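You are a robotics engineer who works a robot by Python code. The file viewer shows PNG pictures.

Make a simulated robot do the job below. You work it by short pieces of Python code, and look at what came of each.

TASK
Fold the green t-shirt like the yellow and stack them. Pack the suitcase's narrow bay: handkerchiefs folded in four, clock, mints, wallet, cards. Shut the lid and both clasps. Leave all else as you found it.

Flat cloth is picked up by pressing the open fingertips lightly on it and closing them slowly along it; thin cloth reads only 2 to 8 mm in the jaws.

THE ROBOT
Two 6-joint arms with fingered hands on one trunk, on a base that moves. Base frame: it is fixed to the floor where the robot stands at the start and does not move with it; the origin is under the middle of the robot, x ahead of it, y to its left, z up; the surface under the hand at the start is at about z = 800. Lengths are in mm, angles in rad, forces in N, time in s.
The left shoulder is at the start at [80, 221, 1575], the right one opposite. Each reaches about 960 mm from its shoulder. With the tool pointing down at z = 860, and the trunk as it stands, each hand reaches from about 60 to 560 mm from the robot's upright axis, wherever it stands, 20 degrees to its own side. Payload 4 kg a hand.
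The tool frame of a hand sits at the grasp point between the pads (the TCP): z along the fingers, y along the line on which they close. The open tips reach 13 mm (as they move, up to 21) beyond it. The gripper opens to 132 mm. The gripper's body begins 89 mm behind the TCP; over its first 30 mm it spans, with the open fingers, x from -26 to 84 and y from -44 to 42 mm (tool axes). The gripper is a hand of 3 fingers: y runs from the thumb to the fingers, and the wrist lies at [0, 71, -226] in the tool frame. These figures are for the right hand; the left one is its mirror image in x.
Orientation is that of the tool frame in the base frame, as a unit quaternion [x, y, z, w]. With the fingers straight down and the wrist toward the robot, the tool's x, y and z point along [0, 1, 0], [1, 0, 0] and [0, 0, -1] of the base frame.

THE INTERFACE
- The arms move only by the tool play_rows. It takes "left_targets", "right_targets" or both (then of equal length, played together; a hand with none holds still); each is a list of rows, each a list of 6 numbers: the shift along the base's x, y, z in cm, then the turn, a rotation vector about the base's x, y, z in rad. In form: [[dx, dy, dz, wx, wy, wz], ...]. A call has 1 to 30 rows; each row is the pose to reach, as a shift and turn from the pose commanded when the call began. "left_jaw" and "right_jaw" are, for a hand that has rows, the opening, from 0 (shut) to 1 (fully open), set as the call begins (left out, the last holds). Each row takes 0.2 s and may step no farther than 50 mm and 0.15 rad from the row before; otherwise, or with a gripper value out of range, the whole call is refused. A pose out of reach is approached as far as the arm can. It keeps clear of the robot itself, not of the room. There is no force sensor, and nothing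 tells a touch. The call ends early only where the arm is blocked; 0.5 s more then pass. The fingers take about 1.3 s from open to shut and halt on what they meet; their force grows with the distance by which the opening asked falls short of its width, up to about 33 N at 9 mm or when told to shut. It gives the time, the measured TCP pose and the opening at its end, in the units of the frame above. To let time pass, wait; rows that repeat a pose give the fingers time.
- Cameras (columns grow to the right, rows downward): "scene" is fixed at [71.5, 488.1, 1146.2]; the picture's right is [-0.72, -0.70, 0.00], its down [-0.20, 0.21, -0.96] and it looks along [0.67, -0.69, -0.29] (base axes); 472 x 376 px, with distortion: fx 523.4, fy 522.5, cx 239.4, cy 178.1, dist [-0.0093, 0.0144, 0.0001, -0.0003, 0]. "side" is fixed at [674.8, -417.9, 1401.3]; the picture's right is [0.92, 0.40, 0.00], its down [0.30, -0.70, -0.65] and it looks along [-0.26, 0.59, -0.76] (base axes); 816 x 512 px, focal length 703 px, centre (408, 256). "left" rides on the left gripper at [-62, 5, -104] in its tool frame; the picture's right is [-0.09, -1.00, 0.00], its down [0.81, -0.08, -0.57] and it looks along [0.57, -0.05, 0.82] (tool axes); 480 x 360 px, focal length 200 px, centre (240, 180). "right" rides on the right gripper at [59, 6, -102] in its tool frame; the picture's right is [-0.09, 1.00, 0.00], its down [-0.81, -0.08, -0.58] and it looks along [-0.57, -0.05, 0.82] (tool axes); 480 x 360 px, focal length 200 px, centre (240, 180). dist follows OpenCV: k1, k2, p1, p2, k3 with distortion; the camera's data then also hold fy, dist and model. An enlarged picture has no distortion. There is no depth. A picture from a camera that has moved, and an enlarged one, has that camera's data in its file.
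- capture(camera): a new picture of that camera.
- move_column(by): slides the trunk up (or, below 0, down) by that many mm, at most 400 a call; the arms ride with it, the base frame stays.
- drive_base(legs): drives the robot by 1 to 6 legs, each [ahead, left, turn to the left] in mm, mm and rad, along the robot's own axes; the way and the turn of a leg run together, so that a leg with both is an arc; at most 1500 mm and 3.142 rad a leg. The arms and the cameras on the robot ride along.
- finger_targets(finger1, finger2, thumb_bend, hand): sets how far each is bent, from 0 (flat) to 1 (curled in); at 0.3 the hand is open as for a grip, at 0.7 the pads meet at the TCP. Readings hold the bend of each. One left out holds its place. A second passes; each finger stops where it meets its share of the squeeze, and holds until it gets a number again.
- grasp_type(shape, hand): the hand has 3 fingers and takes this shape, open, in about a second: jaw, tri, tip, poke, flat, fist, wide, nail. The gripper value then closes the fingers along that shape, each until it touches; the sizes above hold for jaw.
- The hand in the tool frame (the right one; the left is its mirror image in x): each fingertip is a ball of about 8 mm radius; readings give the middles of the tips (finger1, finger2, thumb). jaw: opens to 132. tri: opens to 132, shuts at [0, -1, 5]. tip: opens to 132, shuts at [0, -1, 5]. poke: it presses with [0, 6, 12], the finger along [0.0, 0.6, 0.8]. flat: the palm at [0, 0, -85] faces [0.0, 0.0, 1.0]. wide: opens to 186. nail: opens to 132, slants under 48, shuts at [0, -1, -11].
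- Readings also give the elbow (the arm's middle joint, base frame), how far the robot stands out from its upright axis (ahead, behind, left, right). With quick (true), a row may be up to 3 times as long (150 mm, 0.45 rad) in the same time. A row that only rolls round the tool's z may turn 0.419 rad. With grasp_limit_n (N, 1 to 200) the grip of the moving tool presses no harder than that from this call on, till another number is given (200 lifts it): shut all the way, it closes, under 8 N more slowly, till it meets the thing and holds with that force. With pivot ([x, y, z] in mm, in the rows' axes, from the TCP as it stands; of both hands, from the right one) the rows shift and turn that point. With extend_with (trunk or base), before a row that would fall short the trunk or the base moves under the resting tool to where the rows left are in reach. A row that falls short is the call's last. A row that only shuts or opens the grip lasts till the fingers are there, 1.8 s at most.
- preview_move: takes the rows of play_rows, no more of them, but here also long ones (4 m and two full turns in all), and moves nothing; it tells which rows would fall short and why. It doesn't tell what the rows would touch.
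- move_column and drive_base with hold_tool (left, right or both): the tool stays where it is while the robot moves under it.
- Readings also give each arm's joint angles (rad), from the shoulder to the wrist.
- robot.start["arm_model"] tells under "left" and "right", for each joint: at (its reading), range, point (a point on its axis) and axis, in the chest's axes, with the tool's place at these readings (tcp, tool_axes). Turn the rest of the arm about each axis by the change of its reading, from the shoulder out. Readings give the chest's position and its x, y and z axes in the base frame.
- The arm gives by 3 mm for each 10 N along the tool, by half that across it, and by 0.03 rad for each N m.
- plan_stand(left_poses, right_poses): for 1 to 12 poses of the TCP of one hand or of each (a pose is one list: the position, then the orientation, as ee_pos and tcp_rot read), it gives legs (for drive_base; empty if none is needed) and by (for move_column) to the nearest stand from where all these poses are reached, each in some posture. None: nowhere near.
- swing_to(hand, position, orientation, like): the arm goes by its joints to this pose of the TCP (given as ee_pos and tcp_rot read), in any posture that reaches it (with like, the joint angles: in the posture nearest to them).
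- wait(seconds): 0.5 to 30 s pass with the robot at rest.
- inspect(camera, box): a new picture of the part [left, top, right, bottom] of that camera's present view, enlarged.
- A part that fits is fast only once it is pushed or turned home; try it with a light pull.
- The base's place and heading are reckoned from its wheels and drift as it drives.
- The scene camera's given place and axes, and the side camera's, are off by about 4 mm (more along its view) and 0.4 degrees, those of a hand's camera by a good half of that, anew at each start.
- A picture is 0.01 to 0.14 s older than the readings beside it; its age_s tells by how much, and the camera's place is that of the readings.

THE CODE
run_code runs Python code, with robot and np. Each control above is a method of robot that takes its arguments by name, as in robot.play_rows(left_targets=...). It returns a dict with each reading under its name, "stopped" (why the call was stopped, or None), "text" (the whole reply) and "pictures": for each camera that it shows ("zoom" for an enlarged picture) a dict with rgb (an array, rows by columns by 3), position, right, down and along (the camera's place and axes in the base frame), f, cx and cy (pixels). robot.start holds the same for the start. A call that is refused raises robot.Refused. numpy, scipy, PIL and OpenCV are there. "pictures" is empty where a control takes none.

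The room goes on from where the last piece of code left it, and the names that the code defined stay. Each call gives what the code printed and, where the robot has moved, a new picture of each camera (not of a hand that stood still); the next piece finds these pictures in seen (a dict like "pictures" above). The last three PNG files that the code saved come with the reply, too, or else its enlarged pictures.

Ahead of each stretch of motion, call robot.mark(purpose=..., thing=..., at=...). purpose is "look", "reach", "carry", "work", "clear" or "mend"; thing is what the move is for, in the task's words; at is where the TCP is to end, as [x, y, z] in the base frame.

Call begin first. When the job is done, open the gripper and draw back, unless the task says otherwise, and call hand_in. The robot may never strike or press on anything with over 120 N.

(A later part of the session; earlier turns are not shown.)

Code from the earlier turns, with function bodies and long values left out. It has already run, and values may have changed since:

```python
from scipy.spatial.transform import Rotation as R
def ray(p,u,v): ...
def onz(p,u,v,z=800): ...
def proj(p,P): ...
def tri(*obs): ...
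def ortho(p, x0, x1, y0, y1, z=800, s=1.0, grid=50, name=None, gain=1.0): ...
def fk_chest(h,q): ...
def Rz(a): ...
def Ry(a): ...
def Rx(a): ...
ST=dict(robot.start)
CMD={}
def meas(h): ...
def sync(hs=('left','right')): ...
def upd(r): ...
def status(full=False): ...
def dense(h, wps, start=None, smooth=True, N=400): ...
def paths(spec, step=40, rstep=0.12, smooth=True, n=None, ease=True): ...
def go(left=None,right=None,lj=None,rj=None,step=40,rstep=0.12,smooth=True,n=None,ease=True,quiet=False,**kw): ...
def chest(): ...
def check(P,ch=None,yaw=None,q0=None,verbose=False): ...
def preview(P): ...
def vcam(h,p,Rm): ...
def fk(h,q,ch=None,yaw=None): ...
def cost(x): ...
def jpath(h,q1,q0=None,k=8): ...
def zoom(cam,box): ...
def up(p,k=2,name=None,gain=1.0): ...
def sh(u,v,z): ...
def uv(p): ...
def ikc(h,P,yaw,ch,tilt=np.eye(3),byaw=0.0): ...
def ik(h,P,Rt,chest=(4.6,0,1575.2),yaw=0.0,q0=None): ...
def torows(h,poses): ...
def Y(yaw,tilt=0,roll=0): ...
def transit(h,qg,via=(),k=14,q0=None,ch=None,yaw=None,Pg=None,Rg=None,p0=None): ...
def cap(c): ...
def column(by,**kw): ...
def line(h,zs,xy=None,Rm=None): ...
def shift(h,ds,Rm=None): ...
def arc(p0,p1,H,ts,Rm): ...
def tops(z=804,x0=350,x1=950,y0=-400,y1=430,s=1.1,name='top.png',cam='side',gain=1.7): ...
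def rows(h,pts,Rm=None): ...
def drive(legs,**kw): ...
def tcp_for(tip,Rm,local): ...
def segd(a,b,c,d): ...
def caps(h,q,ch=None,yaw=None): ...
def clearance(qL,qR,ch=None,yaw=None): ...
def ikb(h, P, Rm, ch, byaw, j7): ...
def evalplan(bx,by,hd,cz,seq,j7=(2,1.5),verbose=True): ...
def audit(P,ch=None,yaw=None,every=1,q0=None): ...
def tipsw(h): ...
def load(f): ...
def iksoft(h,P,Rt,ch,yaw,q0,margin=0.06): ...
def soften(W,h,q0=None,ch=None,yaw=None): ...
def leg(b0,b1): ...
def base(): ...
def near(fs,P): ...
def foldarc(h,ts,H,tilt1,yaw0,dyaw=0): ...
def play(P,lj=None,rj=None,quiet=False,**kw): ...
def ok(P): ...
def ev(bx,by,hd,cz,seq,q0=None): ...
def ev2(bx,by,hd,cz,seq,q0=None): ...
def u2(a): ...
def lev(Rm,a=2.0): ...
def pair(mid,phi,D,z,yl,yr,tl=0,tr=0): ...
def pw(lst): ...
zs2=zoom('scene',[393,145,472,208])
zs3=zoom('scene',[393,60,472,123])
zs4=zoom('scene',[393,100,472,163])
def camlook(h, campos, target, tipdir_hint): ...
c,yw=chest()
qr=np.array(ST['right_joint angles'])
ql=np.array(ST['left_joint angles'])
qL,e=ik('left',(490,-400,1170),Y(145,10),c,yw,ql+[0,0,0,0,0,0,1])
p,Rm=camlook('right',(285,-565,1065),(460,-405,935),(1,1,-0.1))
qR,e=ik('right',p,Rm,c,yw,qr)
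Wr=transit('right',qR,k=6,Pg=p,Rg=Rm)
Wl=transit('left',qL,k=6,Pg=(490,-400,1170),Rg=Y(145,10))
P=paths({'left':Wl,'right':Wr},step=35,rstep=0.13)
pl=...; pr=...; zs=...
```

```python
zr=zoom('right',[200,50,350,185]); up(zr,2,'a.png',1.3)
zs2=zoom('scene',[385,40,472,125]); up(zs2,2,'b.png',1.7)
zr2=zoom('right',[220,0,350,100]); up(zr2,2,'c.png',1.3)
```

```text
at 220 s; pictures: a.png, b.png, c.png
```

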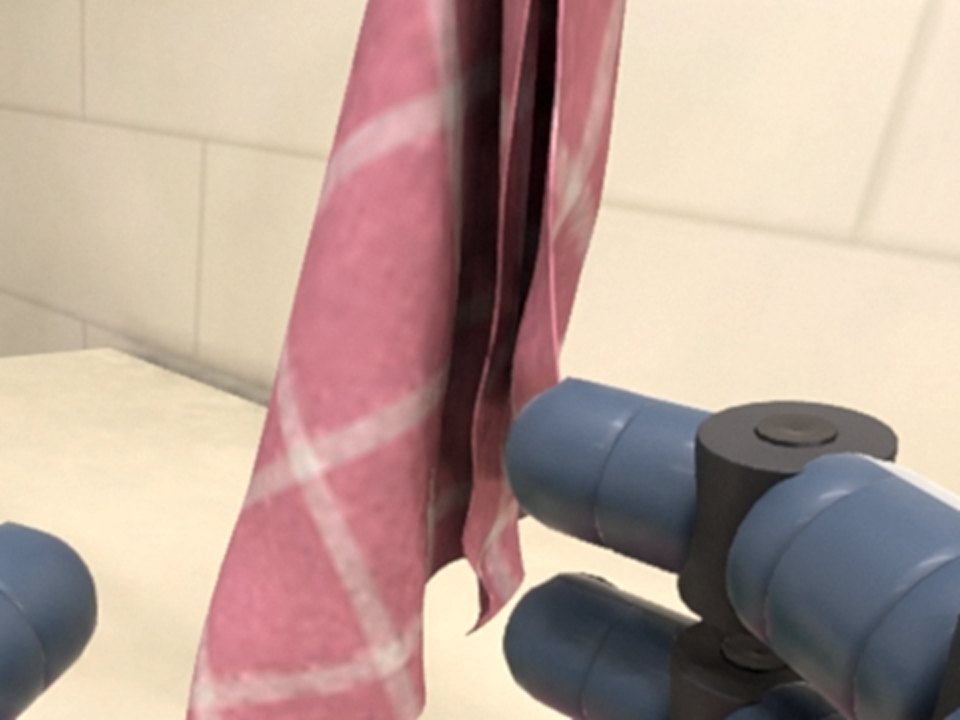

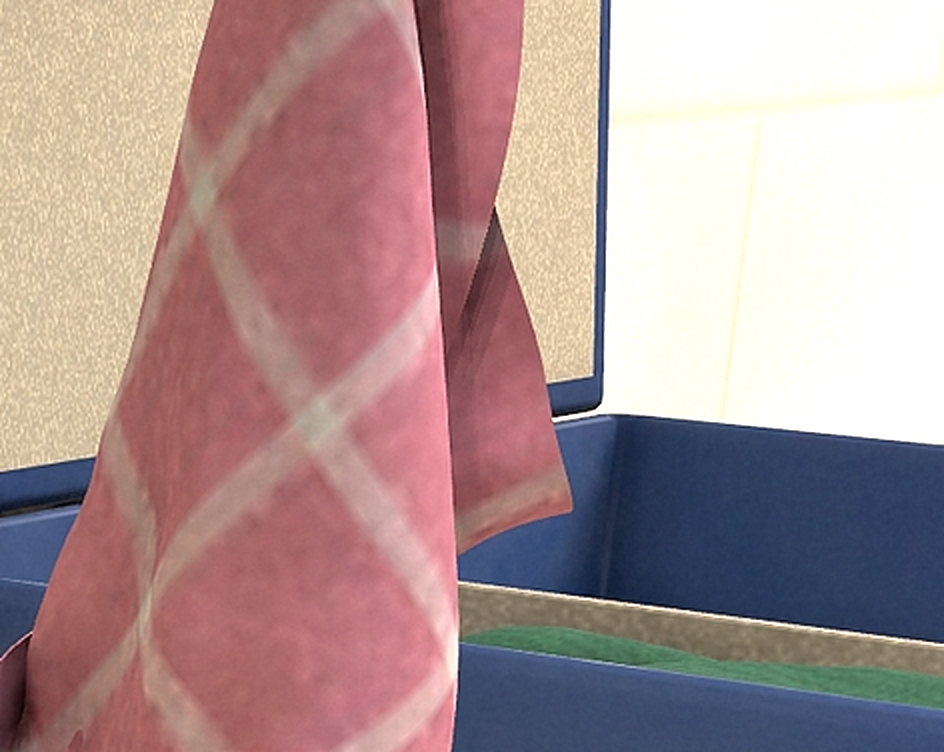

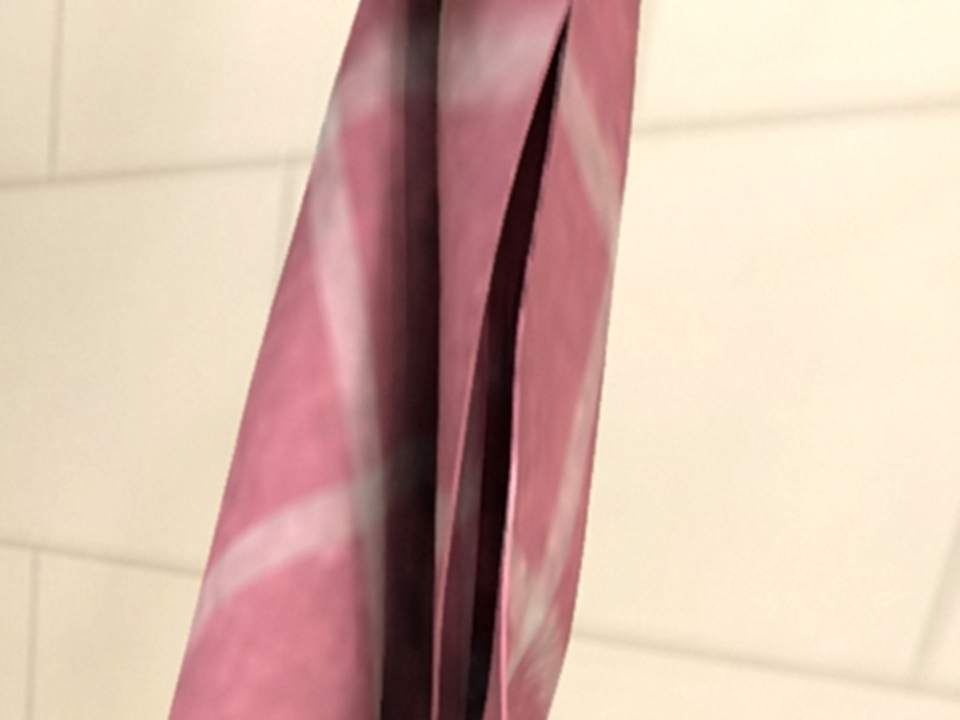

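```python
def along_ray(p,u,v,other,ys,k=2):
    o,d=ray(p,u/k,v/k)
    for y in ys:
        X=o+d*(y-o[1])/d[1]; print(np.round(X),[np.round(proj(q,X)[0][0]*k) for q in other])
print('corner'); along_ray(zs2,572,512,[zr,pl],range(-400,-481,-10))
print('edge up'); along_ray(zs2,497,208,[zr,pl],range(-400,-461,-10))
print('lowest',tri((zs,546/2,701/2),(pr,456/2,393/2)),tri((zs,546/2,701/2),(pr,438/2,388/2)), tri((zs,680/2,622/2),(pr,438/2,388/2)))
print('cross',tri((zs,595/2,470/2),(pr,485/2,272/2)),tri((zs,672/2,570/2),(pr,485/2,272/2)),tri((zs,680/2,400/2),(pr,485/2,272/2)))
```

```text
corner
[ 454. -400. 1016.] [array([291., 344.]), array([396., 257.])]
[ 458. -410. 1015.] [array([338., 359.]), array([410., 266.])]
[ 463. -420. 1013.] [array([386., 375.]), array([424., 274.])]
[ 467. -430. 1012.] [array([435., 392.]), array([437., 282.])]
[ 471. -440. 1010.] [array([486., 408.]), array([450., 290.])]
[ 476. -450. 1009.] [array([537., 425.]), array([462., 297.])]
[ 480. -460. 1007.] [array([590., 443.]), array([474., 304.])]
[ 484. -470. 1006.] [array([644., 461.]), array([486., 311.])]
[ 489. -480. 1004.] [array([699., 479.]), array([497., 318.])]
edge up
[ 476. -400. 1073.] [array([393.,  41.]), array([428., 265.])]
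[ 480. -410. 1072.] [array([446.,  50.]), array([445., 276.])]
[ 485. -420. 1071.] [array([500.,  60.]), array([462., 286.])]
[ 489. -430. 1071.] [array([556.,  70.]), array([478., 296.])]
[ 494. -440. 1070.] [array([612.,  81.]), array([494., 305.])]
[ 498. -450. 1069.] [array([671.,  91.]), array([508., 314.])]
[ 503. -460. 1068.] [array([730., 102.]), array([522., 323.])]
lowest (array([ 496.28, -347.15,  856.22]), [0.7, 0.7]) (array([ 487.8 , -333.18,  859.67]), [1.3, 1.3]) (array([ 452.06, -373.55,  894.43]), [0.1, 0.1])
cross (array([ 496.12, -364.77,  964.49]), [10.3, 10.3]) (array([ 472.65, -374.95,  947.66]), [34.9, 34.9]) (array([ 470.94, -391.81,  985.02]), [1.0, 1.0])
at 220 s; pictures: none, as the robot has not moved
```

```python
ZR_a=zr; PR_a=pr
o,d=ray(zr,470/2,633/2); print(o,d); 
for t in (230,260,290,320): print(t,np.round(o+d*t))
Rm=CMD['right'][1]; p0=CMD['right'][0]
p1=np.array([392,-478,962.])
P=paths({'right':[(p1,Rm)]},step=25); audit(P,every=5)
if ok(P):
    robot.mark(purpose='reach',thing='pink handkerchief',at=[*map(float,p1)])
    play(P); pr=cap('right'); zr=zoom('right',[170,10,350,145]); up(zr,2,'a.png',1.3); up(pr,2,'b.png',1.3)
```

```text
[ 287.1 -563.8 1063. ] [ 0.77  0.49 -0.42]
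230 [ 463. -452.  966.]
260 [ 486. -437.  954.]
290 [ 509. -422.  941.]
320 [ 532. -408.  928.]
0  r [ 369. -488. 1006.] z[0.7 0.7 0.1] e0 dq0.08 low921 | (178, 'tip-tip')
3  r [ 392. -478.  962.] z[0.7 0.7 0.1] e0 dq0.06 low878 | (199, 'tip-tip')
t=221.4 base=[-24.5, -500.0, -0.025] chest=[-21.7, -499.7, 1560.1] stopped=None
 left p=[ 490.1 -400.8 1170.8] d=[ 0.1 -0.8  0.8] dR=0.008 w=0.0 q=[-0.21  0.04  0.    2.24  0.2  -1.45  2.8 ]
 right p=[ 392.  -479.4  961.9] d=[ 0.  -1.4 -0.1] dR=0.006 w=45.5 q=[-0.17 -0.15  0.    1.1   1.67 -1.36 -0.84]
at 222 s; pictures: scene, right, side, a.png, b.png
```

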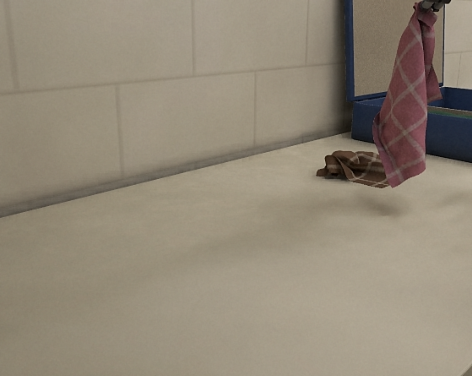

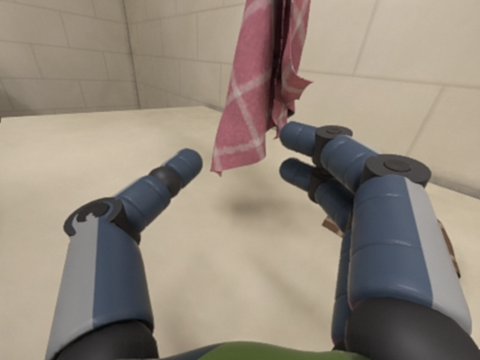

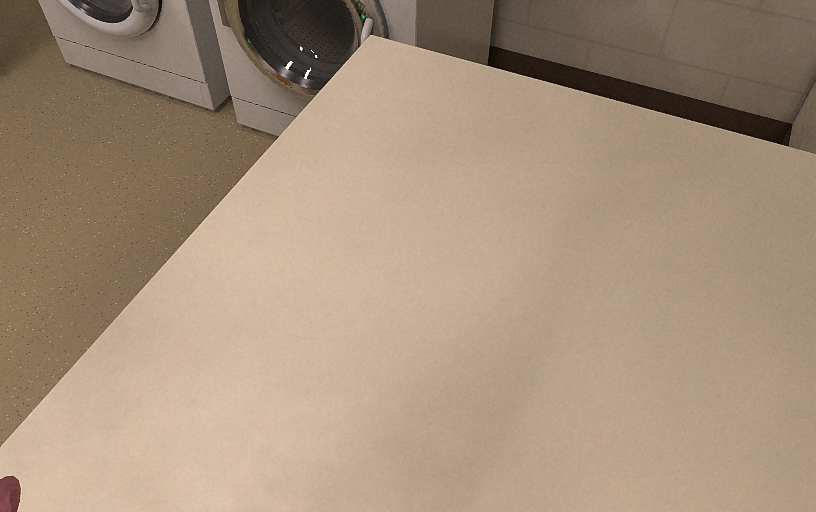

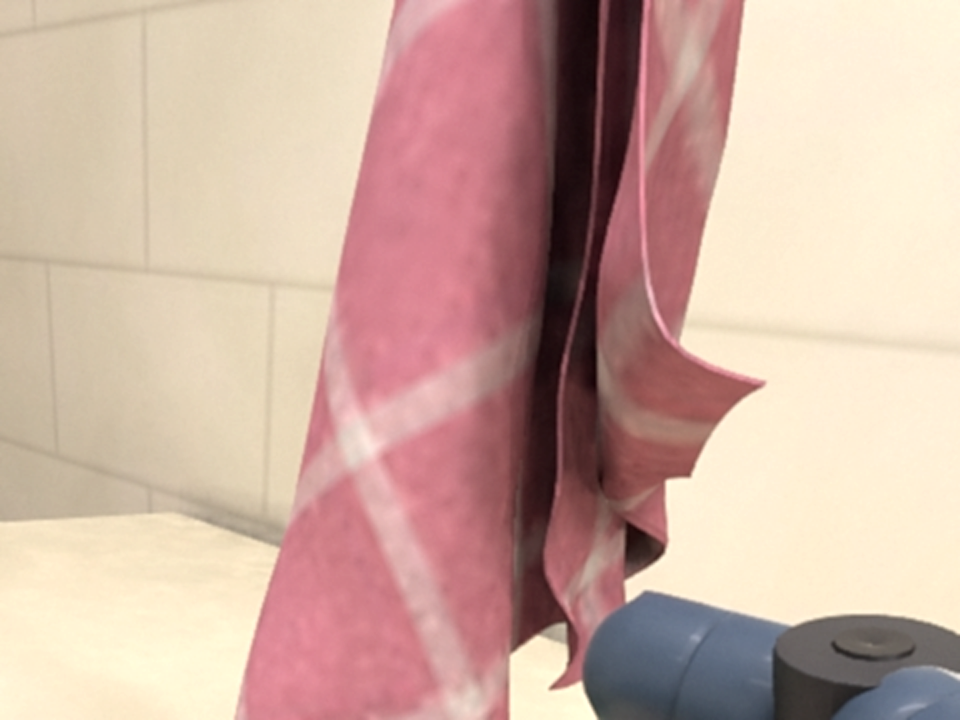

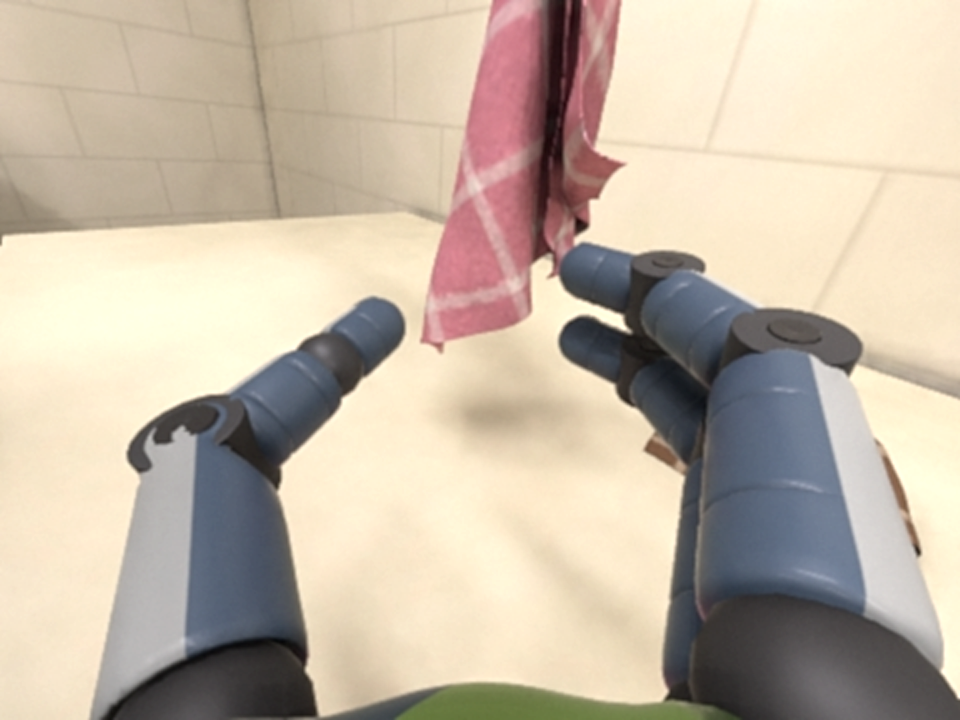

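```python
print('inner tip',tri((ZR_a,470/2,633/2),(zr,552/2,688/2)))
print('inner bend',tri((ZR_a,465/2,545/2),(zr,545/2,555/2)))
print('inner stripe',tri((ZR_a,495/2,535/2),(zr,600/2,545/2)))
print('outer tip',tri((zs2,572/2,512/2),(zr,765/2,383/2)))
print('big cross',tri((ZR_a,305/2,465/2),(zr,358/2,442/2)))
print('big cross2',tri((ZR_a,385/2,660/2),(zr,465/2,700/2)))
zl=zoom('left',[180,40,330,190]); up(zl,2,'a.png',2.4)
zs=zoom('scene',[393,0,472,63]); up(zs,2,'b.png',1.7)
```

```text
inner tip (array([ 520.68, -413.45,  934.05]), [1.3, 1.3])
inner bend (array([ 501.04, -419.5 ,  966.95]), [1.4, 1.4])
inner stripe (array([ 510.75, -423.59,  969.  ]), [0.4, 0.4])
outer tip (array([ 482.48, -465.96, 1004.59]), [1.8, 1.8])
big cross (array([ 470.93, -391.83,  984.52]), [0.0, 0.0])
big cross2 (array([ 481.8 , -416.96,  938.86]), [0.6, 0.6])
at 222 s; pictures: a.png, b.png
```

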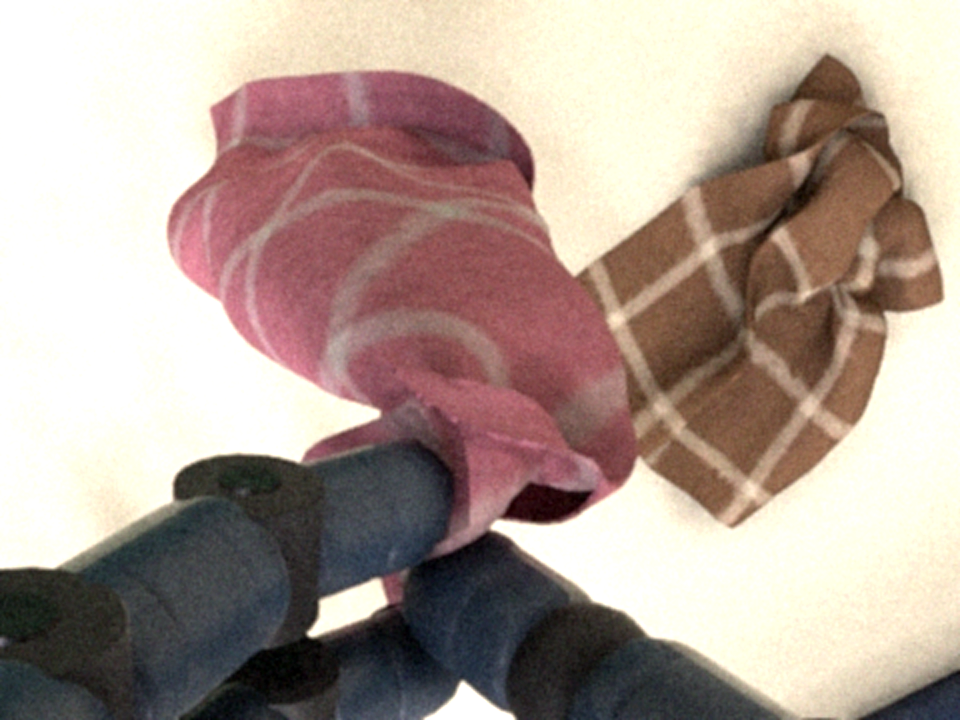

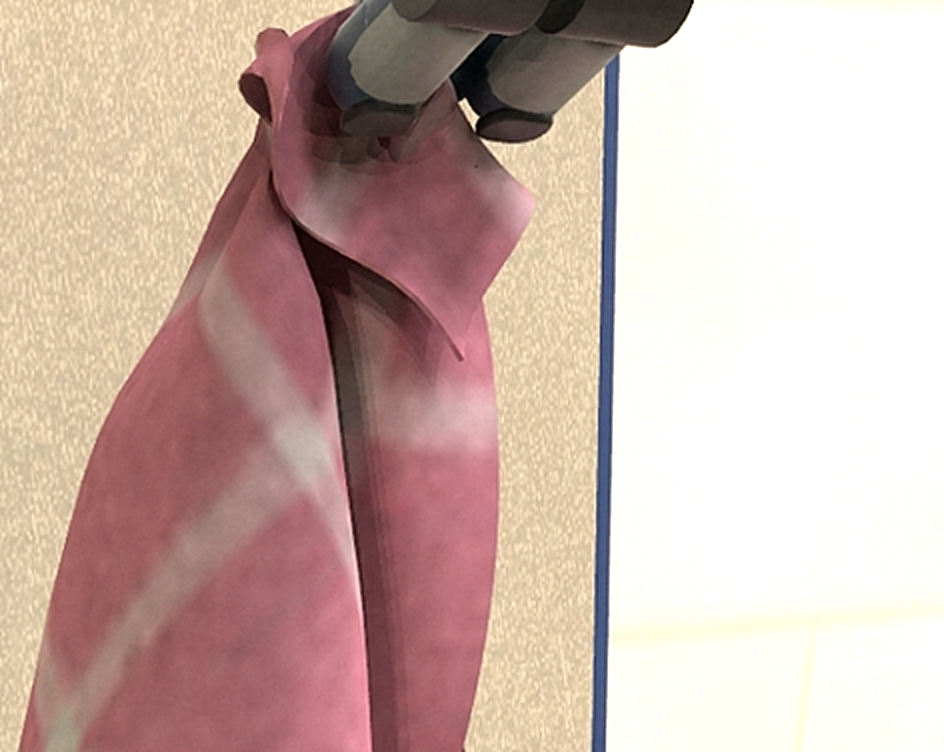

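```python
def ray_to(p,u,v,others,ts,k=2):
    o,d=ray(p,u/k,v/k)
    for t in ts:
        X=o+d*t; print(t,np.round(X),[np.round(proj(q,X)[0][0]*k) for q in others])
for uv in [(655,315),(642,200),(645,50),(692,475),(600,500)]:
    print(uv); ray_to(zr,*uv,[zs2,ZR_a],range(180,261,20))
```

```text
(655, 315)
180 [ 468. -454. 1010.] [array([619., 508.]), array([532., 430.])]
200 [ 484. -443. 1010.] [array([517., 504.]), array([535., 405.])]
220 [ 501. -433. 1011.] [array([416., 500.]), array([538., 383.])]
240 [ 518. -422. 1011.] [array([315., 496.]), array([541., 364.])]
260 [ 535. -411. 1011.] [array([216., 492.]), array([543., 348.])]
(642, 200)
180 [ 464. -450. 1024.] [array([635., 445.]), array([521., 356.])]
200 [ 481. -439. 1025.] [array([533., 434.]), array([524., 328.])]
220 [ 498. -428. 1027.] [array([432., 423.]), array([527., 304.])]
240 [ 514. -417. 1029.] [array([332., 413.]), array([529., 283.])]
260 [ 531. -406. 1030.] [array([232., 402.]), array([531., 265.])]
(645, 50)
180 [ 461. -449. 1039.] [array([657., 368.]), array([522., 265.])]
200 [ 477. -438. 1043.] [array([557., 349.]), array([525., 233.])]
220 [ 493. -427. 1046.] [array([458., 330.]), array([527., 206.])]
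240 [ 509. -415. 1050.] [array([359., 311.]), array([530., 182.])]
260 [ 526. -404. 1053.] [array([260., 292.]), array([532., 161.])]
(692, 475)
180 [ 472. -463.  990.] [array([606., 598.]), array([561., 538.])]
200 [ 489. -453.  988.] [array([505., 604.]), array([565., 517.])]
220 [ 507. -444.  986.] [array([404., 609.]), array([569., 499.])]
240 [ 524. -434.  984.] [array([305., 615.]), array([571., 483.])]
260 [ 541. -424.  982.] [array([206., 620.]), array([574., 469.])]
(600, 500)
180 [ 465. -452.  985.] [array([615., 633.]), array([493., 552.])]
200 [ 481. -441.  982.] [array([513., 642.]), array([495., 531.])]
220 [ 498. -431.  979.] [array([412., 651.]), array([497., 514.])]
240 [ 514. -420.  977.] [array([312., 660.]), array([498., 498.])]
260 [ 531. -409.  974.] [array([213., 669.]), array([500., 485.])]
at 222 s; pictures: none, as the robot has not moved
```

```python
def frame(z,y):
    z=np.array(z,float); z/=np.linalg.norm(z); y=np.array(y,float); y-=z*(y@z); y/=np.linalg.norm(y); return np.stack([np.cross(y,z),y,z],1)
Rg=frame((0.79,0.55,-0.26),(0.57,-0.82,0))
pg=np.array([477.5,-445,1019])+15*np.array([0.82,0.57,0])-4.5*Rg[:,2]+4*Rg[:,1]
pre=pg-38*Rg[:,2]
P=paths({'right':[((420,-480,1005),None),(pre,Rg)]},step=28); P=paths({'right':[(pre,Rg)]},step=28); audit(P,every=2); print(pg)
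if ok(P):
    robot.mark(purpose='reach',thing='pink handkerchief',at=[*map(float,pg)])
    play(P,rj=0.22); zr=zoom('right',[150,40,350,190]); up(zr,2,'a.png',1.3); zs2=zoom('scene',[385,40,472,125]); up(zs2,2,'b.png',1.7)
    print(np.round(proj(zr,[pg+4.5*Rg[:,2],pg+4.5*Rg[:,2]-22*Rg[:,1],pg+4.5*Rg[:,2]+22*Rg[:,1]+12*Rg[:,0],pg+4.5*Rg[:,2]+22*Rg[:,1]-12*Rg[:,0],[477.5,-445,1019]])[0]*2))
```

```text
0  r [ 402. -476.  972.] z[0.7 0.7 0.1] e0 dq0.13 low897 | (187, 'tip-tip')
2  r [ 434. -469. 1005.] z[ 0.8  0.6 -0.1] e0 dq0.22 low962 | (145, 'tip-tip')
4  r [ 458. -463. 1030.] z[ 0.8  0.6 -0.3] e0 dq0.12 low1012 | (112, 'tip-cam')
[ 488.52 -442.22 1020.17]
t=223.1 base=[-24.5, -500.0, -0.025] chest=[-21.8, -499.6, 1560.0] stopped=None
 left p=[ 490.2 -400.7 1170.8] d=[ 0.2 -0.7  0.8] dR=0.008 w=0.0 q=[-0.21  0.04  0.    2.24  0.2  -1.45  2.8 ]
 right p=[ 458.6 -464.9 1029.8] d=[ 0.2 -1.7 -0.3] dR=0.005 w=27.3 q=[-0.3  -0.24  0.    1.63  1.44 -1.03  0.08]
[[423. 441.]
 [284. 452.]
 [564. 350.]
 [566. 500.]
 [398. 506.]]
at 223 s; pictures: scene, right, side, a.png, b.png
```

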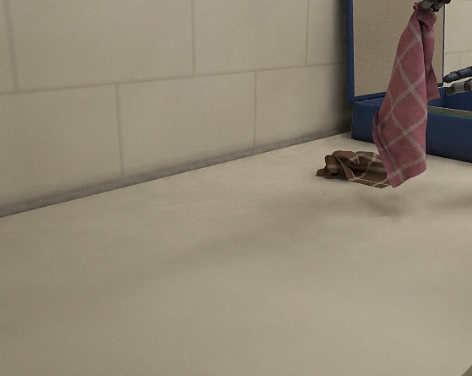

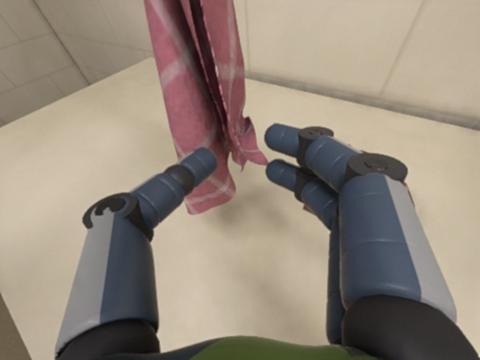

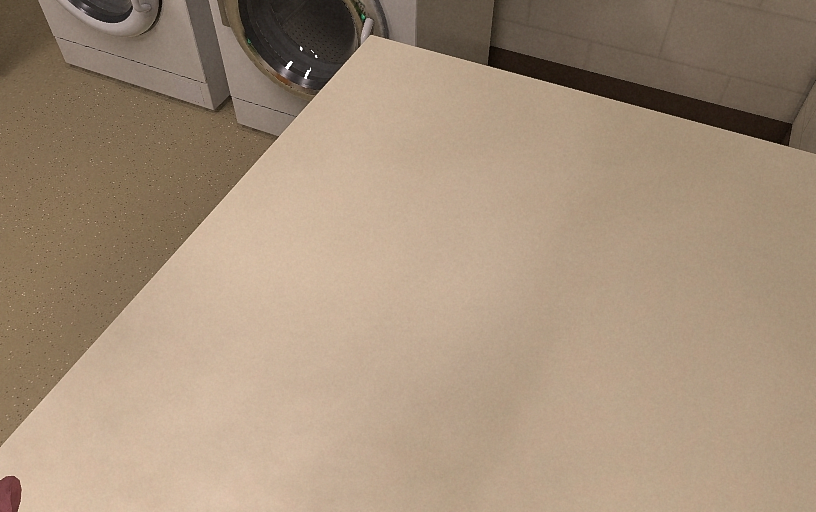

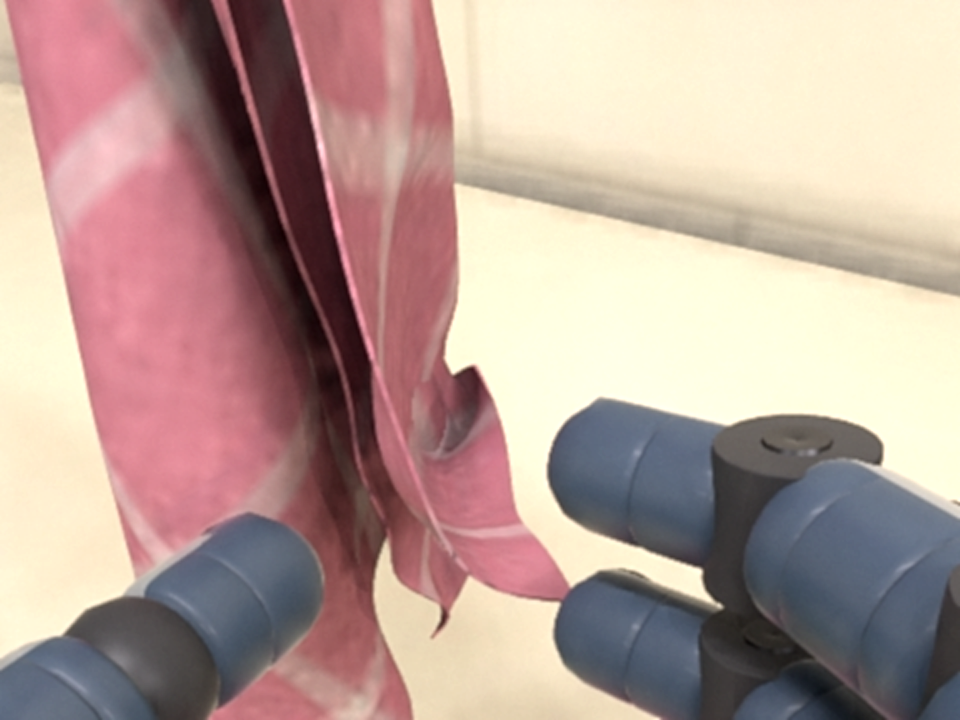

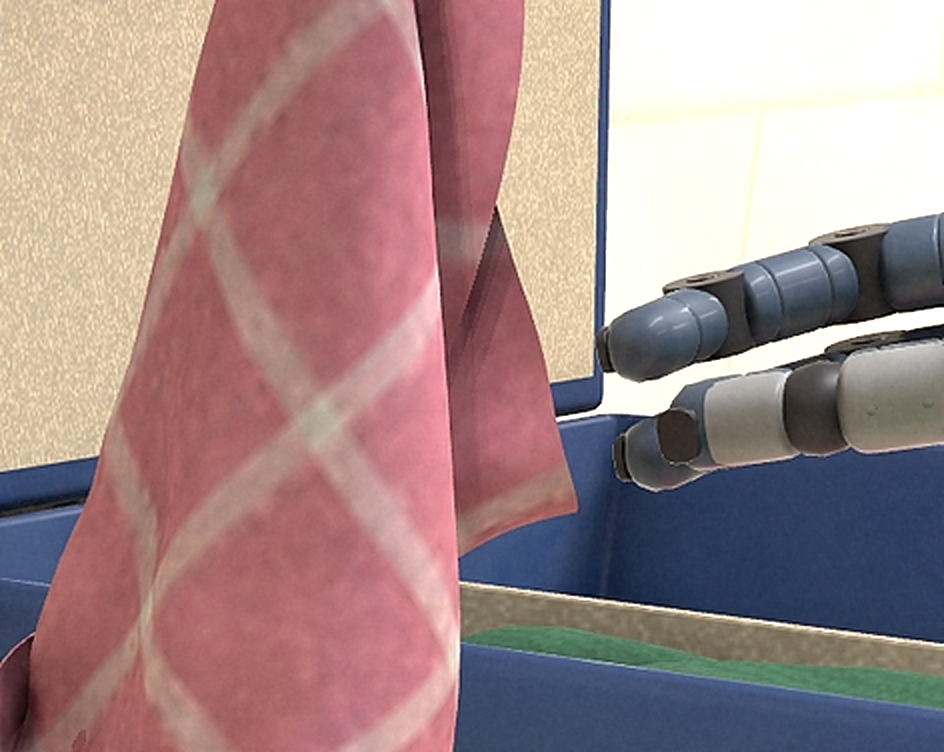

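```python
print(np.round(proj(zs2,tipsw('right'))[0]*2))
print(np.round(proj(zs2,[pg+4.5*Rg[:,2],[477.5,-445,1019],[482.5,-466,1004.6]])[0]*2))
ray_to(zr,430,506,[zs2],range(130,181,10))
ray_to(zr,570,598,[zs2],range(130,181,10))
```

```text
[[635. 344.]
 [656. 456.]
 [701. 429.]]
[[479. 459.]
 [558. 463.]
 [571. 521.]]
130 [ 473. -455. 1027.] [array([607., 423.])]
140 [ 479. -450. 1020.] [array([565., 454.])]
150 [ 485. -445. 1014.] [array([524., 485.])]
160 [ 491. -441. 1007.] [array([482., 516.])]
170 [ 496. -436. 1001.] [array([441., 547.])]
180 [ 502. -431.  994.] [array([400., 577.])]
130 [ 475. -475. 1017.] [array([633., 460.])]
140 [ 481. -472. 1010.] [array([594., 493.])]
150 [ 487. -469. 1003.] [array([555., 526.])]
160 [ 493. -465.  996.] [array([517., 558.])]
170 [ 499. -462.  988.] [array([479., 591.])]
180 [ 505. -459.  981.] [array([441., 623.])]
at 223 s; pictures: none, as the robot has not moved
```

```python
pg=np.array([491.2,-443.6,1019.0])
P=paths({'right':[(pg,Rg)]},step=15); play(P,quiet=True)
zr0=zoom('right',[170,70,330,190]); up(zr0,2,'a.png',1.3)
play({'right':[(pg,Rg)]},rj=0,grasp_limit_n=7.5); status(True)
zr=zoom('right',[170,70,330,190]); up(zr,2,'b.png',1.3); zs2=zoom('scene',[385,40,472,125]); up(zs2,2,'c.png',1.7)
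```

```text
t=225.6 base=[-24.5, -500.0, -0.025] chest=[-21.5, -499.6, 1560.0] stopped=None
 left p=[ 490.2 -400.6 1170.7] d=[ 0.2 -0.6  0.7] dR=0.008 w=0.0 q=[-0.21  0.04  0.    2.24  0.2  -1.45  2.8 ]
 right p=[ 491.3 -445.2 1018.4] d=[ 0.1 -1.6 -0.6] dR=0.006 w=0.0 q=[-0.33 -0.13  0.    1.5   1.46 -1.    0.05]
t=225.6 base=[-24.5, -500.0, -0.025] chest=[-21.5, -499.6, 1560.0] stopped=None
 left p=[ 490.2 -400.6 1170.7] d=[ 0.2 -0.6  0.7] dR=0.008 w=0.0 q=[-0.21  0.04  0.    2.24  0.2  -1.45  2.8 ]
   tips=[[-11.8, 4.4, 6.3], [12.0, 0.8, 5.0], [-0.7, -7.1, 4.5]] bend=[0.71, 0.73, 0.7]
 right p=[ 491.3 -445.2 1018.4] d=[ 0.1 -1.6 -0.6] dR=0.006 w=0.0 q=[-0.33 -0.13  0.    1.5   1.46 -1.    0.05]
   tips=[[12.4, 5.9, 7.4], [-12.1, 6.9, 6.7], [0.3, -6.9, 5.3]] bend=[0.7, 0.7, 0.7]
at 226 s; pictures: scene, right, side, a.png, b.png, c.png
```

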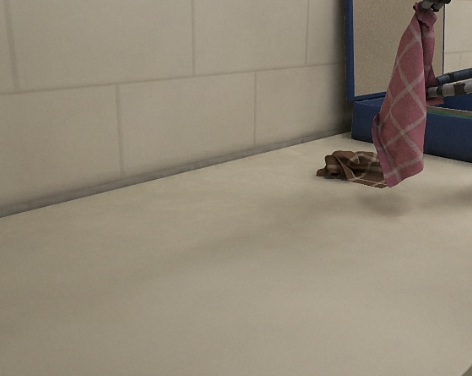

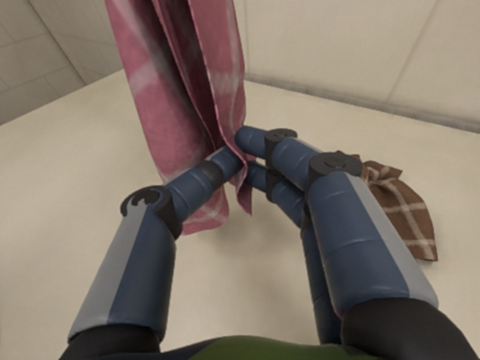

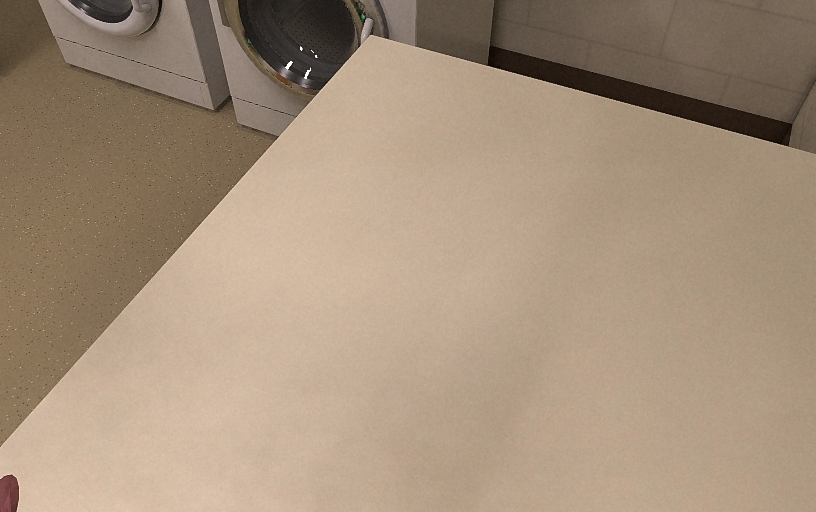

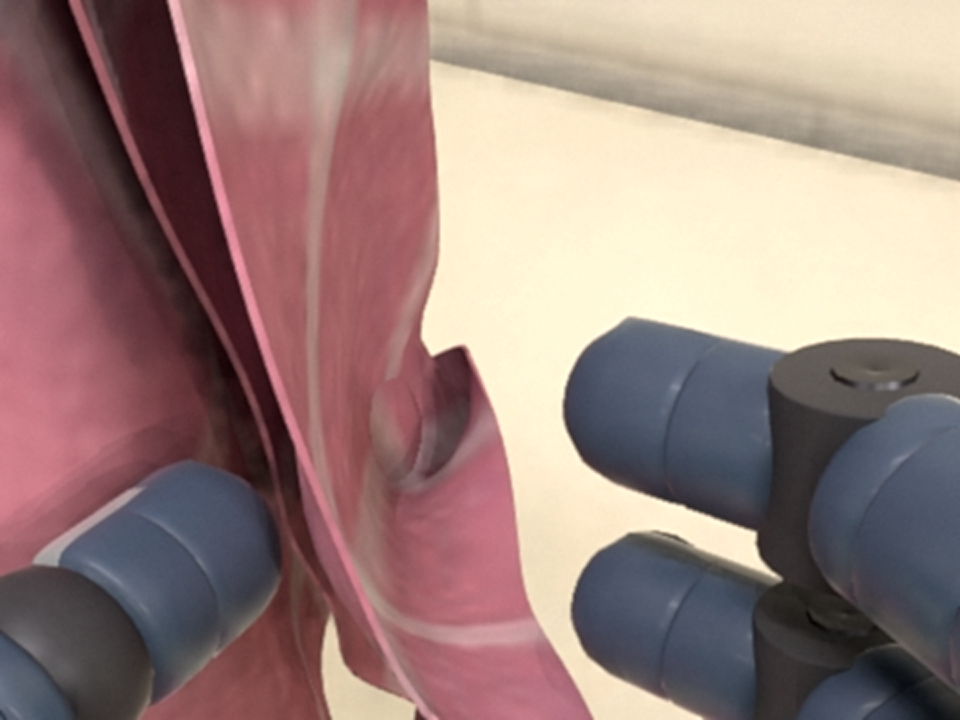

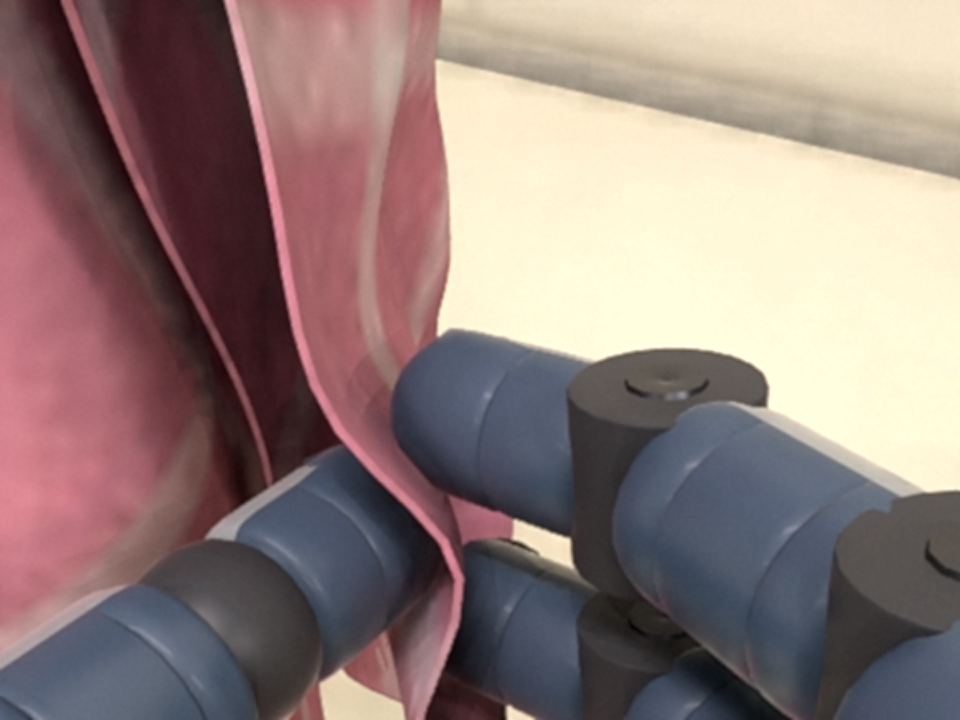

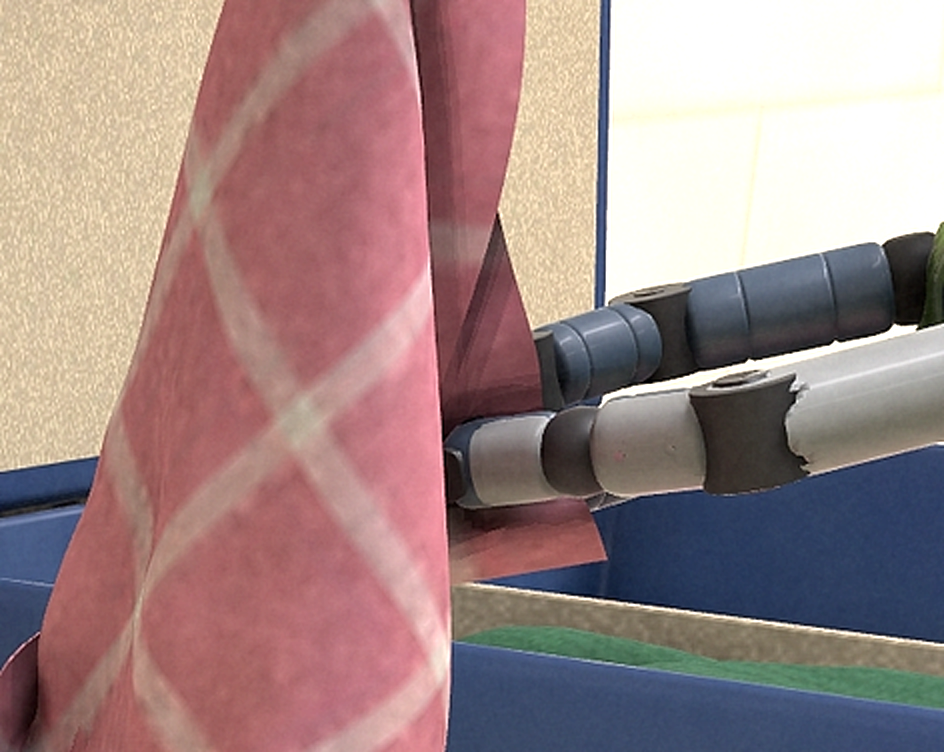

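```python
def pr2(mid,phi,D,z,yl=0,yr=0,rl=20,rr=20,tl=20,tr=20,dz=0):
    d=u2(90+phi)*D/2; m=np.array(mid,float)
    return (np.array([*(m+d),z+dz]),Rz(phi)@Y(yl,tl,-rl)),(np.array([*(m-d),z-dz]),Rz(phi)@Y(yr,tr,rr))
def pw2(lst):
    L=[pr2(*a) for a in lst]; return {'left':[l[0] for l in L],'right':[l[1] for l in L]}
W=pw2([((470,-440),-35,118,1105,110,0,10,60,5,10,38),((450,-455),-35,140,1110,60,0,20,45,10,15,12),((440,-460),-35,150,1110,25,0,25,35,15,20,0),((440,-460),-35,205,1110,20,0,25,30,18,22,0)])
P=paths(W,step=25,rstep=0.13); q=audit(P,every=2); print(q); print([round(np.linalg.norm(a[0]-b[0])) for a,b in zip(P['left'],P['right'])]); print(ok(P))
```

```text
0  l [ 492. -399. 1168.] z[ 0.2 -0.  -1. ] e0 dq0.09 low1127 | r [ 487. -447. 1022.] z[ 0.8  0.6 -0.3] e0 dq0.04 low1007 | (87, 'tip-cam')
2  l [ 497. -396. 1163.] z[ 0.1 -0.1 -1. ] e0 dq0.12 low1129 | r [ 474. -457. 1033.] z[ 0.8  0.6 -0.3] e0 dq0.05 low1021 | (97, 'tip-cam')
4  l [ 501. -394. 1157.] z[ 0.1 -0.1 -1. ] e0 dq0.10 low1134 | r [ 462. -467. 1043.] z[ 0.7  0.6 -0.4] e0 dq0.05 low1034 | (97, 'tip-tip')
6  l [ 503. -392. 1152.] z[ 0.1 -0.2 -1. ] e0 dq0.09 low1140 | r [ 451. -476. 1053.] z[ 0.7  0.6 -0.4] e0 dq0.05 low1046 | (96, 'tip-tip')
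8  l [ 504. -392. 1146.] z[-0.  -0.2 -1. ] e0 dq0.08 low1149 | r [ 440. -485. 1063.] z[ 0.6  0.6 -0.5] e0 dq0.05 low1059 | (96, 'tip-tip')
10  l [ 503. -392. 1140.] z[-0.  -0.2 -1. ] e25 dq0.11 low1147 | r [ 431. -493. 1072.] z[ 0.6  0.6 -0.5] e0 dq0.06 low1071 | (89, 'tip-tip')
12  l [ 499. -394. 1133.] z[-0.  -0.3 -1. ] e50 dq0.11 low1139 | r [ 423. -501. 1083.] z[ 0.6  0.5 -0.6] e0 dq0.06 low1084 | (81, 'tip-tip')
14  l [ 494. -396. 1127.] z[-0.  -0.3 -0.9] e77 dq0.12 low1125 | r [ 415. -508. 1092.] z[ 0.6  0.5 -0.6] e0 dq0.05 low1096 | (69, 'fing-tip')
16  l [ 489. -398. 1121.] z[-0.  -0.4 -0.9] e101 dq0.15 low1111 | r [ 409. -513. 1099.] z[ 0.6  0.4 -0.7] e0 dq0.05 low1105 | (53, 'fing-tip')
18  l [ 486. -398. 1114.] z[-0.  -0.4 -0.9] e113 dq0.19 low1087 | r [ 405. -516. 1106.] z[ 0.6  0.3 -0.7] e0 dq0.05 low1113 | (50, 'fing-tip')
20  l [ 483. -399. 1110.] z[-0.  -0.5 -0.9] e119 dq0.20 low1066 | r [ 398. -520. 1110.] z[ 0.6  0.3 -0.8] e0 dq0.04 low1118 | (67, 'cam-cam')
22  l [ 499. -376. 1110.] z[ 0.  -0.5 -0.9] e116 dq0.08 low1058 | r [ 381. -544. 1110.] z[ 0.6  0.2 -0.8] e0 dq0.03 low1118 | (110, 'cam-cam')
{'left': array([ 0.04,  0.05,  0.  ,  1.83,  0.54, -2.01, -0.07]), 'right': array([-0.38, -0.24,  0.  ,  2.3 ,  0.57, -1.77,  1.08])}
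[154, 149, 146, 143, 141, 140, 140, 139, 140, 140, 141, 141, 141, 140, 141, 141, 142, 143, 143, 144, 148, 181, 205]
left hand would fall short: row 10, 11, 12, 13, 14, 15, 16, 17, 18, 19, 20, 21, 22, 23 (row 10: joint 5 at its end (1 is at the shoulder); short by 1.0 mm and 0.087 rad; no clear posture reaches the last pose from here; with extend_with the robot looks for a place from which the rows are in reach)

False
at 226 s; pictures: scene, side
```

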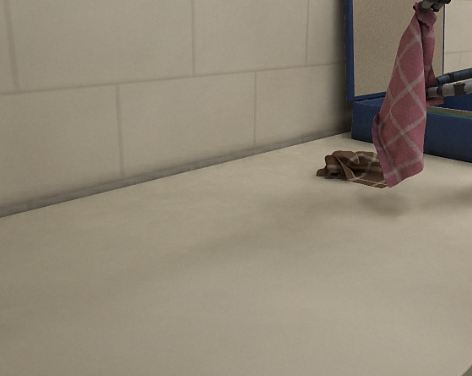

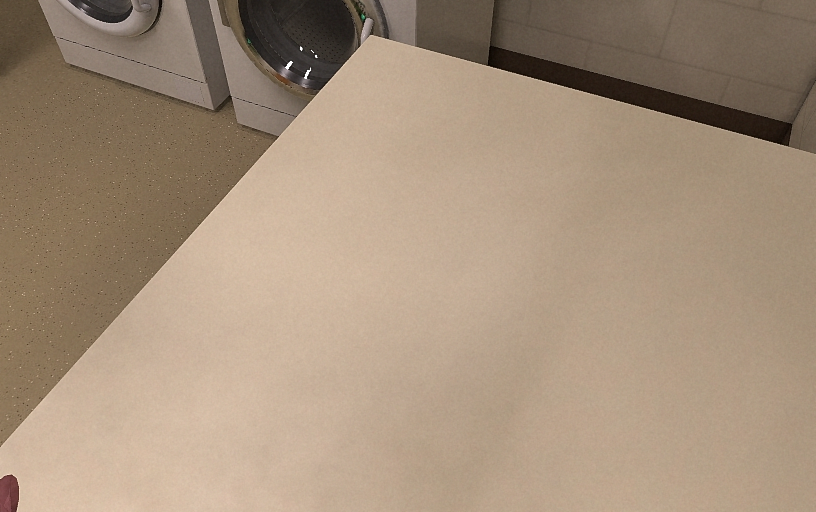

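```python
W=pw2([((470,-440),-35,118,1100,110,0,5,60,15,10,38),((452,-452),-35,140,1100,60,0,8,45,38,15,12),((445,-455),-35,150,1095,25,0,10,35,52,20,0),((445,-455),-35,205,1092,20,0,10,30,52,22,0)])
P=paths(W,step=25,rstep=0.13); P['left']=soften(P['left'],'left'); q=audit(P,every=2); print(q); print([round(np.linalg.norm(a[0]-b[0])) for a,b in zip(P['left'],P['right'])]); print(ok(P))
```

```text
soften left max lean 9 deg
0  l [ 492. -399. 1168.] z[ 0.2 -0.  -1. ] e0 dq0.09 low1126 | r [ 487. -447. 1022.] z[ 0.8  0.6 -0.3] e0 dq0.04 low1006 | (87, 'tip-cam')
2  l [ 497. -396. 1161.] z[ 0.2 -0.1 -1. ] e0 dq0.13 low1127 | r [ 473. -458. 1032.] z[ 0.8  0.6 -0.3] e0 dq0.05 low1020 | (97, 'tip-cam')
4  l [ 500. -394. 1155.] z[ 0.2 -0.1 -1. ] e0 dq0.12 low1129 | r [ 461. -468. 1041.] z[ 0.7  0.6 -0.4] e0 dq0.05 low1032 | (97, 'tip-tip')
6  l [ 503. -393. 1148.] z[ 0.2 -0.2 -1. ] e0 dq0.11 low1132 | r [ 450. -477. 1050.] z[ 0.7  0.6 -0.4] e0 dq0.05 low1043 | (96, 'tip-tip')
8  l [ 504. -392. 1141.] z[ 0.2 -0.2 -1. ] e0 dq0.10 low1136 | r [ 440. -485. 1058.] z[ 0.6  0.6 -0.5] e0 dq0.05 low1054 | (96, 'tip-tip')
10  l [ 503. -392. 1134.] z[ 0.2 -0.2 -0.9] e0 dq0.13 low1135 | r [ 432. -492. 1066.] z[ 0.6  0.6 -0.5] e0 dq0.05 low1065 | (97, 'tip-tip')
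12  l [ 500. -393. 1127.] z[ 0.4 -0.3 -0.9] e0 dq0.14 low1129 | r [ 424. -499. 1074.] z[ 0.6  0.5 -0.6] e0 dq0.05 low1075 | (92, 'fing-cam')
14  l [ 496. -394. 1120.] z[ 0.5 -0.3 -0.8] e0 dq0.15 low1125 | r [ 418. -504. 1082.] z[ 0.6  0.5 -0.6] e0 dq0.05 low1085 | (88, 'fing-tip')
16  l [ 492. -395. 1113.] z[ 0.6 -0.4 -0.7] e0 dq0.16 low1119 | r [ 413. -509. 1087.] z[ 0.6  0.4 -0.7] e0 dq0.05 low1093 | (84, 'fing-tip')
18  l [ 490. -395. 1106.] z[ 0.6 -0.4 -0.7] e0 dq0.15 low1103 | r [ 409. -511. 1091.] z[ 0.6  0.4 -0.7] e0 dq0.04 low1098 | (79, 'cam-cam')
20  l [ 488. -394. 1099.] z[ 0.6 -0.5 -0.6] e0 dq0.14 low1089 | r [ 406. -513. 1094.] z[ 0.6  0.3 -0.8] e0 dq0.04 low1102 | (68, 'cam-cam')
22  l [ 497. -381. 1093.] z[ 0.6 -0.5 -0.6] e0 dq0.12 low1078 | r [ 393. -529. 1093.] z[ 0.6  0.2 -0.8] e0 dq0.06 low1102 | (91, 'cam-cam')
23  l [ 504. -371. 1092.] z[ 0.6 -0.5 -0.6] e0 dq0.05 low1077 | r [ 386. -539. 1092.] z[ 0.6  0.2 -0.8] e0 dq0.02 low1100 | (109, 'cam-cam')
{'left': array([ 0.12, -0.03,  0.  ,  1.97,  0.5 , -1.95, -0.25]), 'right': array([-0.39, -0.25,  0.  ,  2.25,  0.56, -1.71,  1.06])}
[154, 149, 145, 143, 141, 140, 140, 140, 140, 140, 141, 141, 140, 140, 140, 141, 142, 143, 143, 144, 145, 149, 181, 205]
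True
at 226 s; pictures: scene, side
```

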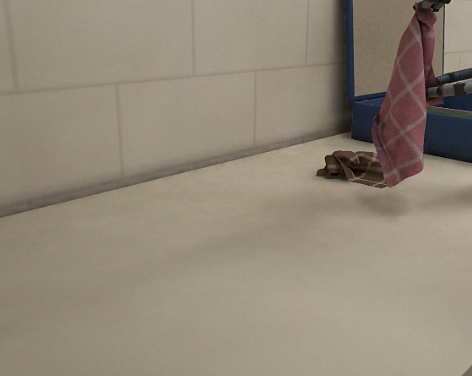

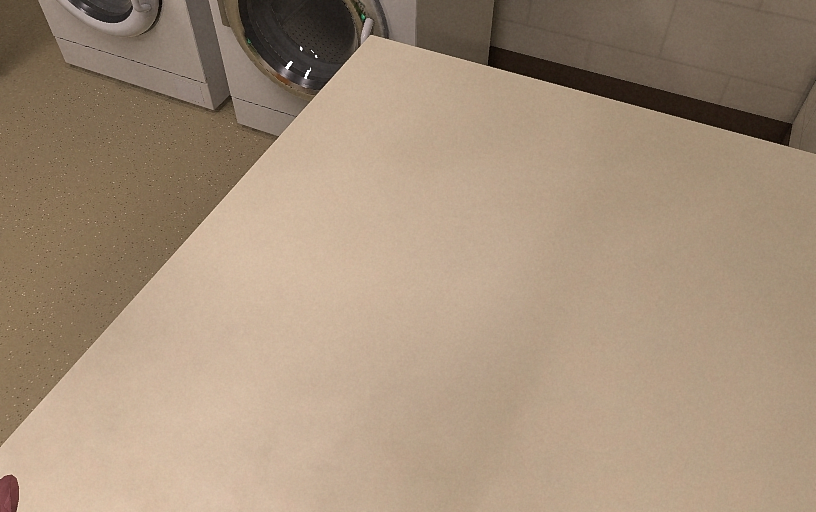

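```python
P1={h:P[h][:22] for h in P}
for D in (160,170):
    l,r=pr2((445,-455),-35,D,1094,22,0,10,33,52,21,0); P1['left'].append(l); P1['right'].append(r)
if ok(P1):
    robot.mark(purpose='work',thing='pink handkerchief',at=[*map(float,l[0])])
    play(P1); status(True)
    pl=cap('left'); pr=cap('right'); zs=zoom('scene',[332,40,472,215]); up(zs,2,'a.png',1.6); up(pr,2,'b.png',1.3); up(pl,2,'c.png',2.2)
```

```text
t=232.0 base=[-24.5, -500.0, -0.025] chest=[-22.1, -499.4, 1560.1] stopped=None
 left p=[ 493.7 -385.8 1094.2] d=[-0.1 -0.4  0.2] dR=0.006 w=0.0 q=[ 0.09 -0.04  0.    2.    0.52 -1.98 -0.18]
 right p=[ 396.2 -526.4 1094. ] d=[-0.  -1.8  0. ] dR=0.006 w=0.0 q=[-0.39 -0.24  0.    2.23  0.6  -1.68  1.03]
t=232.0 base=[-24.5, -500.0, -0.025] chest=[-22.1, -499.4, 1560.1] stopped=None
 left p=[ 493.7 -385.8 1094.2] d=[-0.1 -0.4  0.2] dR=0.006 w=0.0 q=[ 0.09 -0.04  0.    2.    0.52 -1.98 -0.18]
   tips=[[-11.8, 4.4, 6.3], [12.0, 0.8, 5.0], [-0.4, -6.3, 3.7]] bend=[0.71, 0.73, 0.7]
 right p=[ 396.2 -526.4 1094. ] d=[-0.  -1.8  0. ] dR=0.006 w=0.0 q=[-0.39 -0.24  0.    2.23  0.6  -1.68  1.03]
   tips=[[11.0, 5.6, 5.5], [-12.2, 6.2, 6.0], [-0.4, -6.5, 4.9]] bend=[0.71, 0.71, 0.7]
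at 233 s; pictures: scene, right, left, side, a.png, b.png, c.png
```

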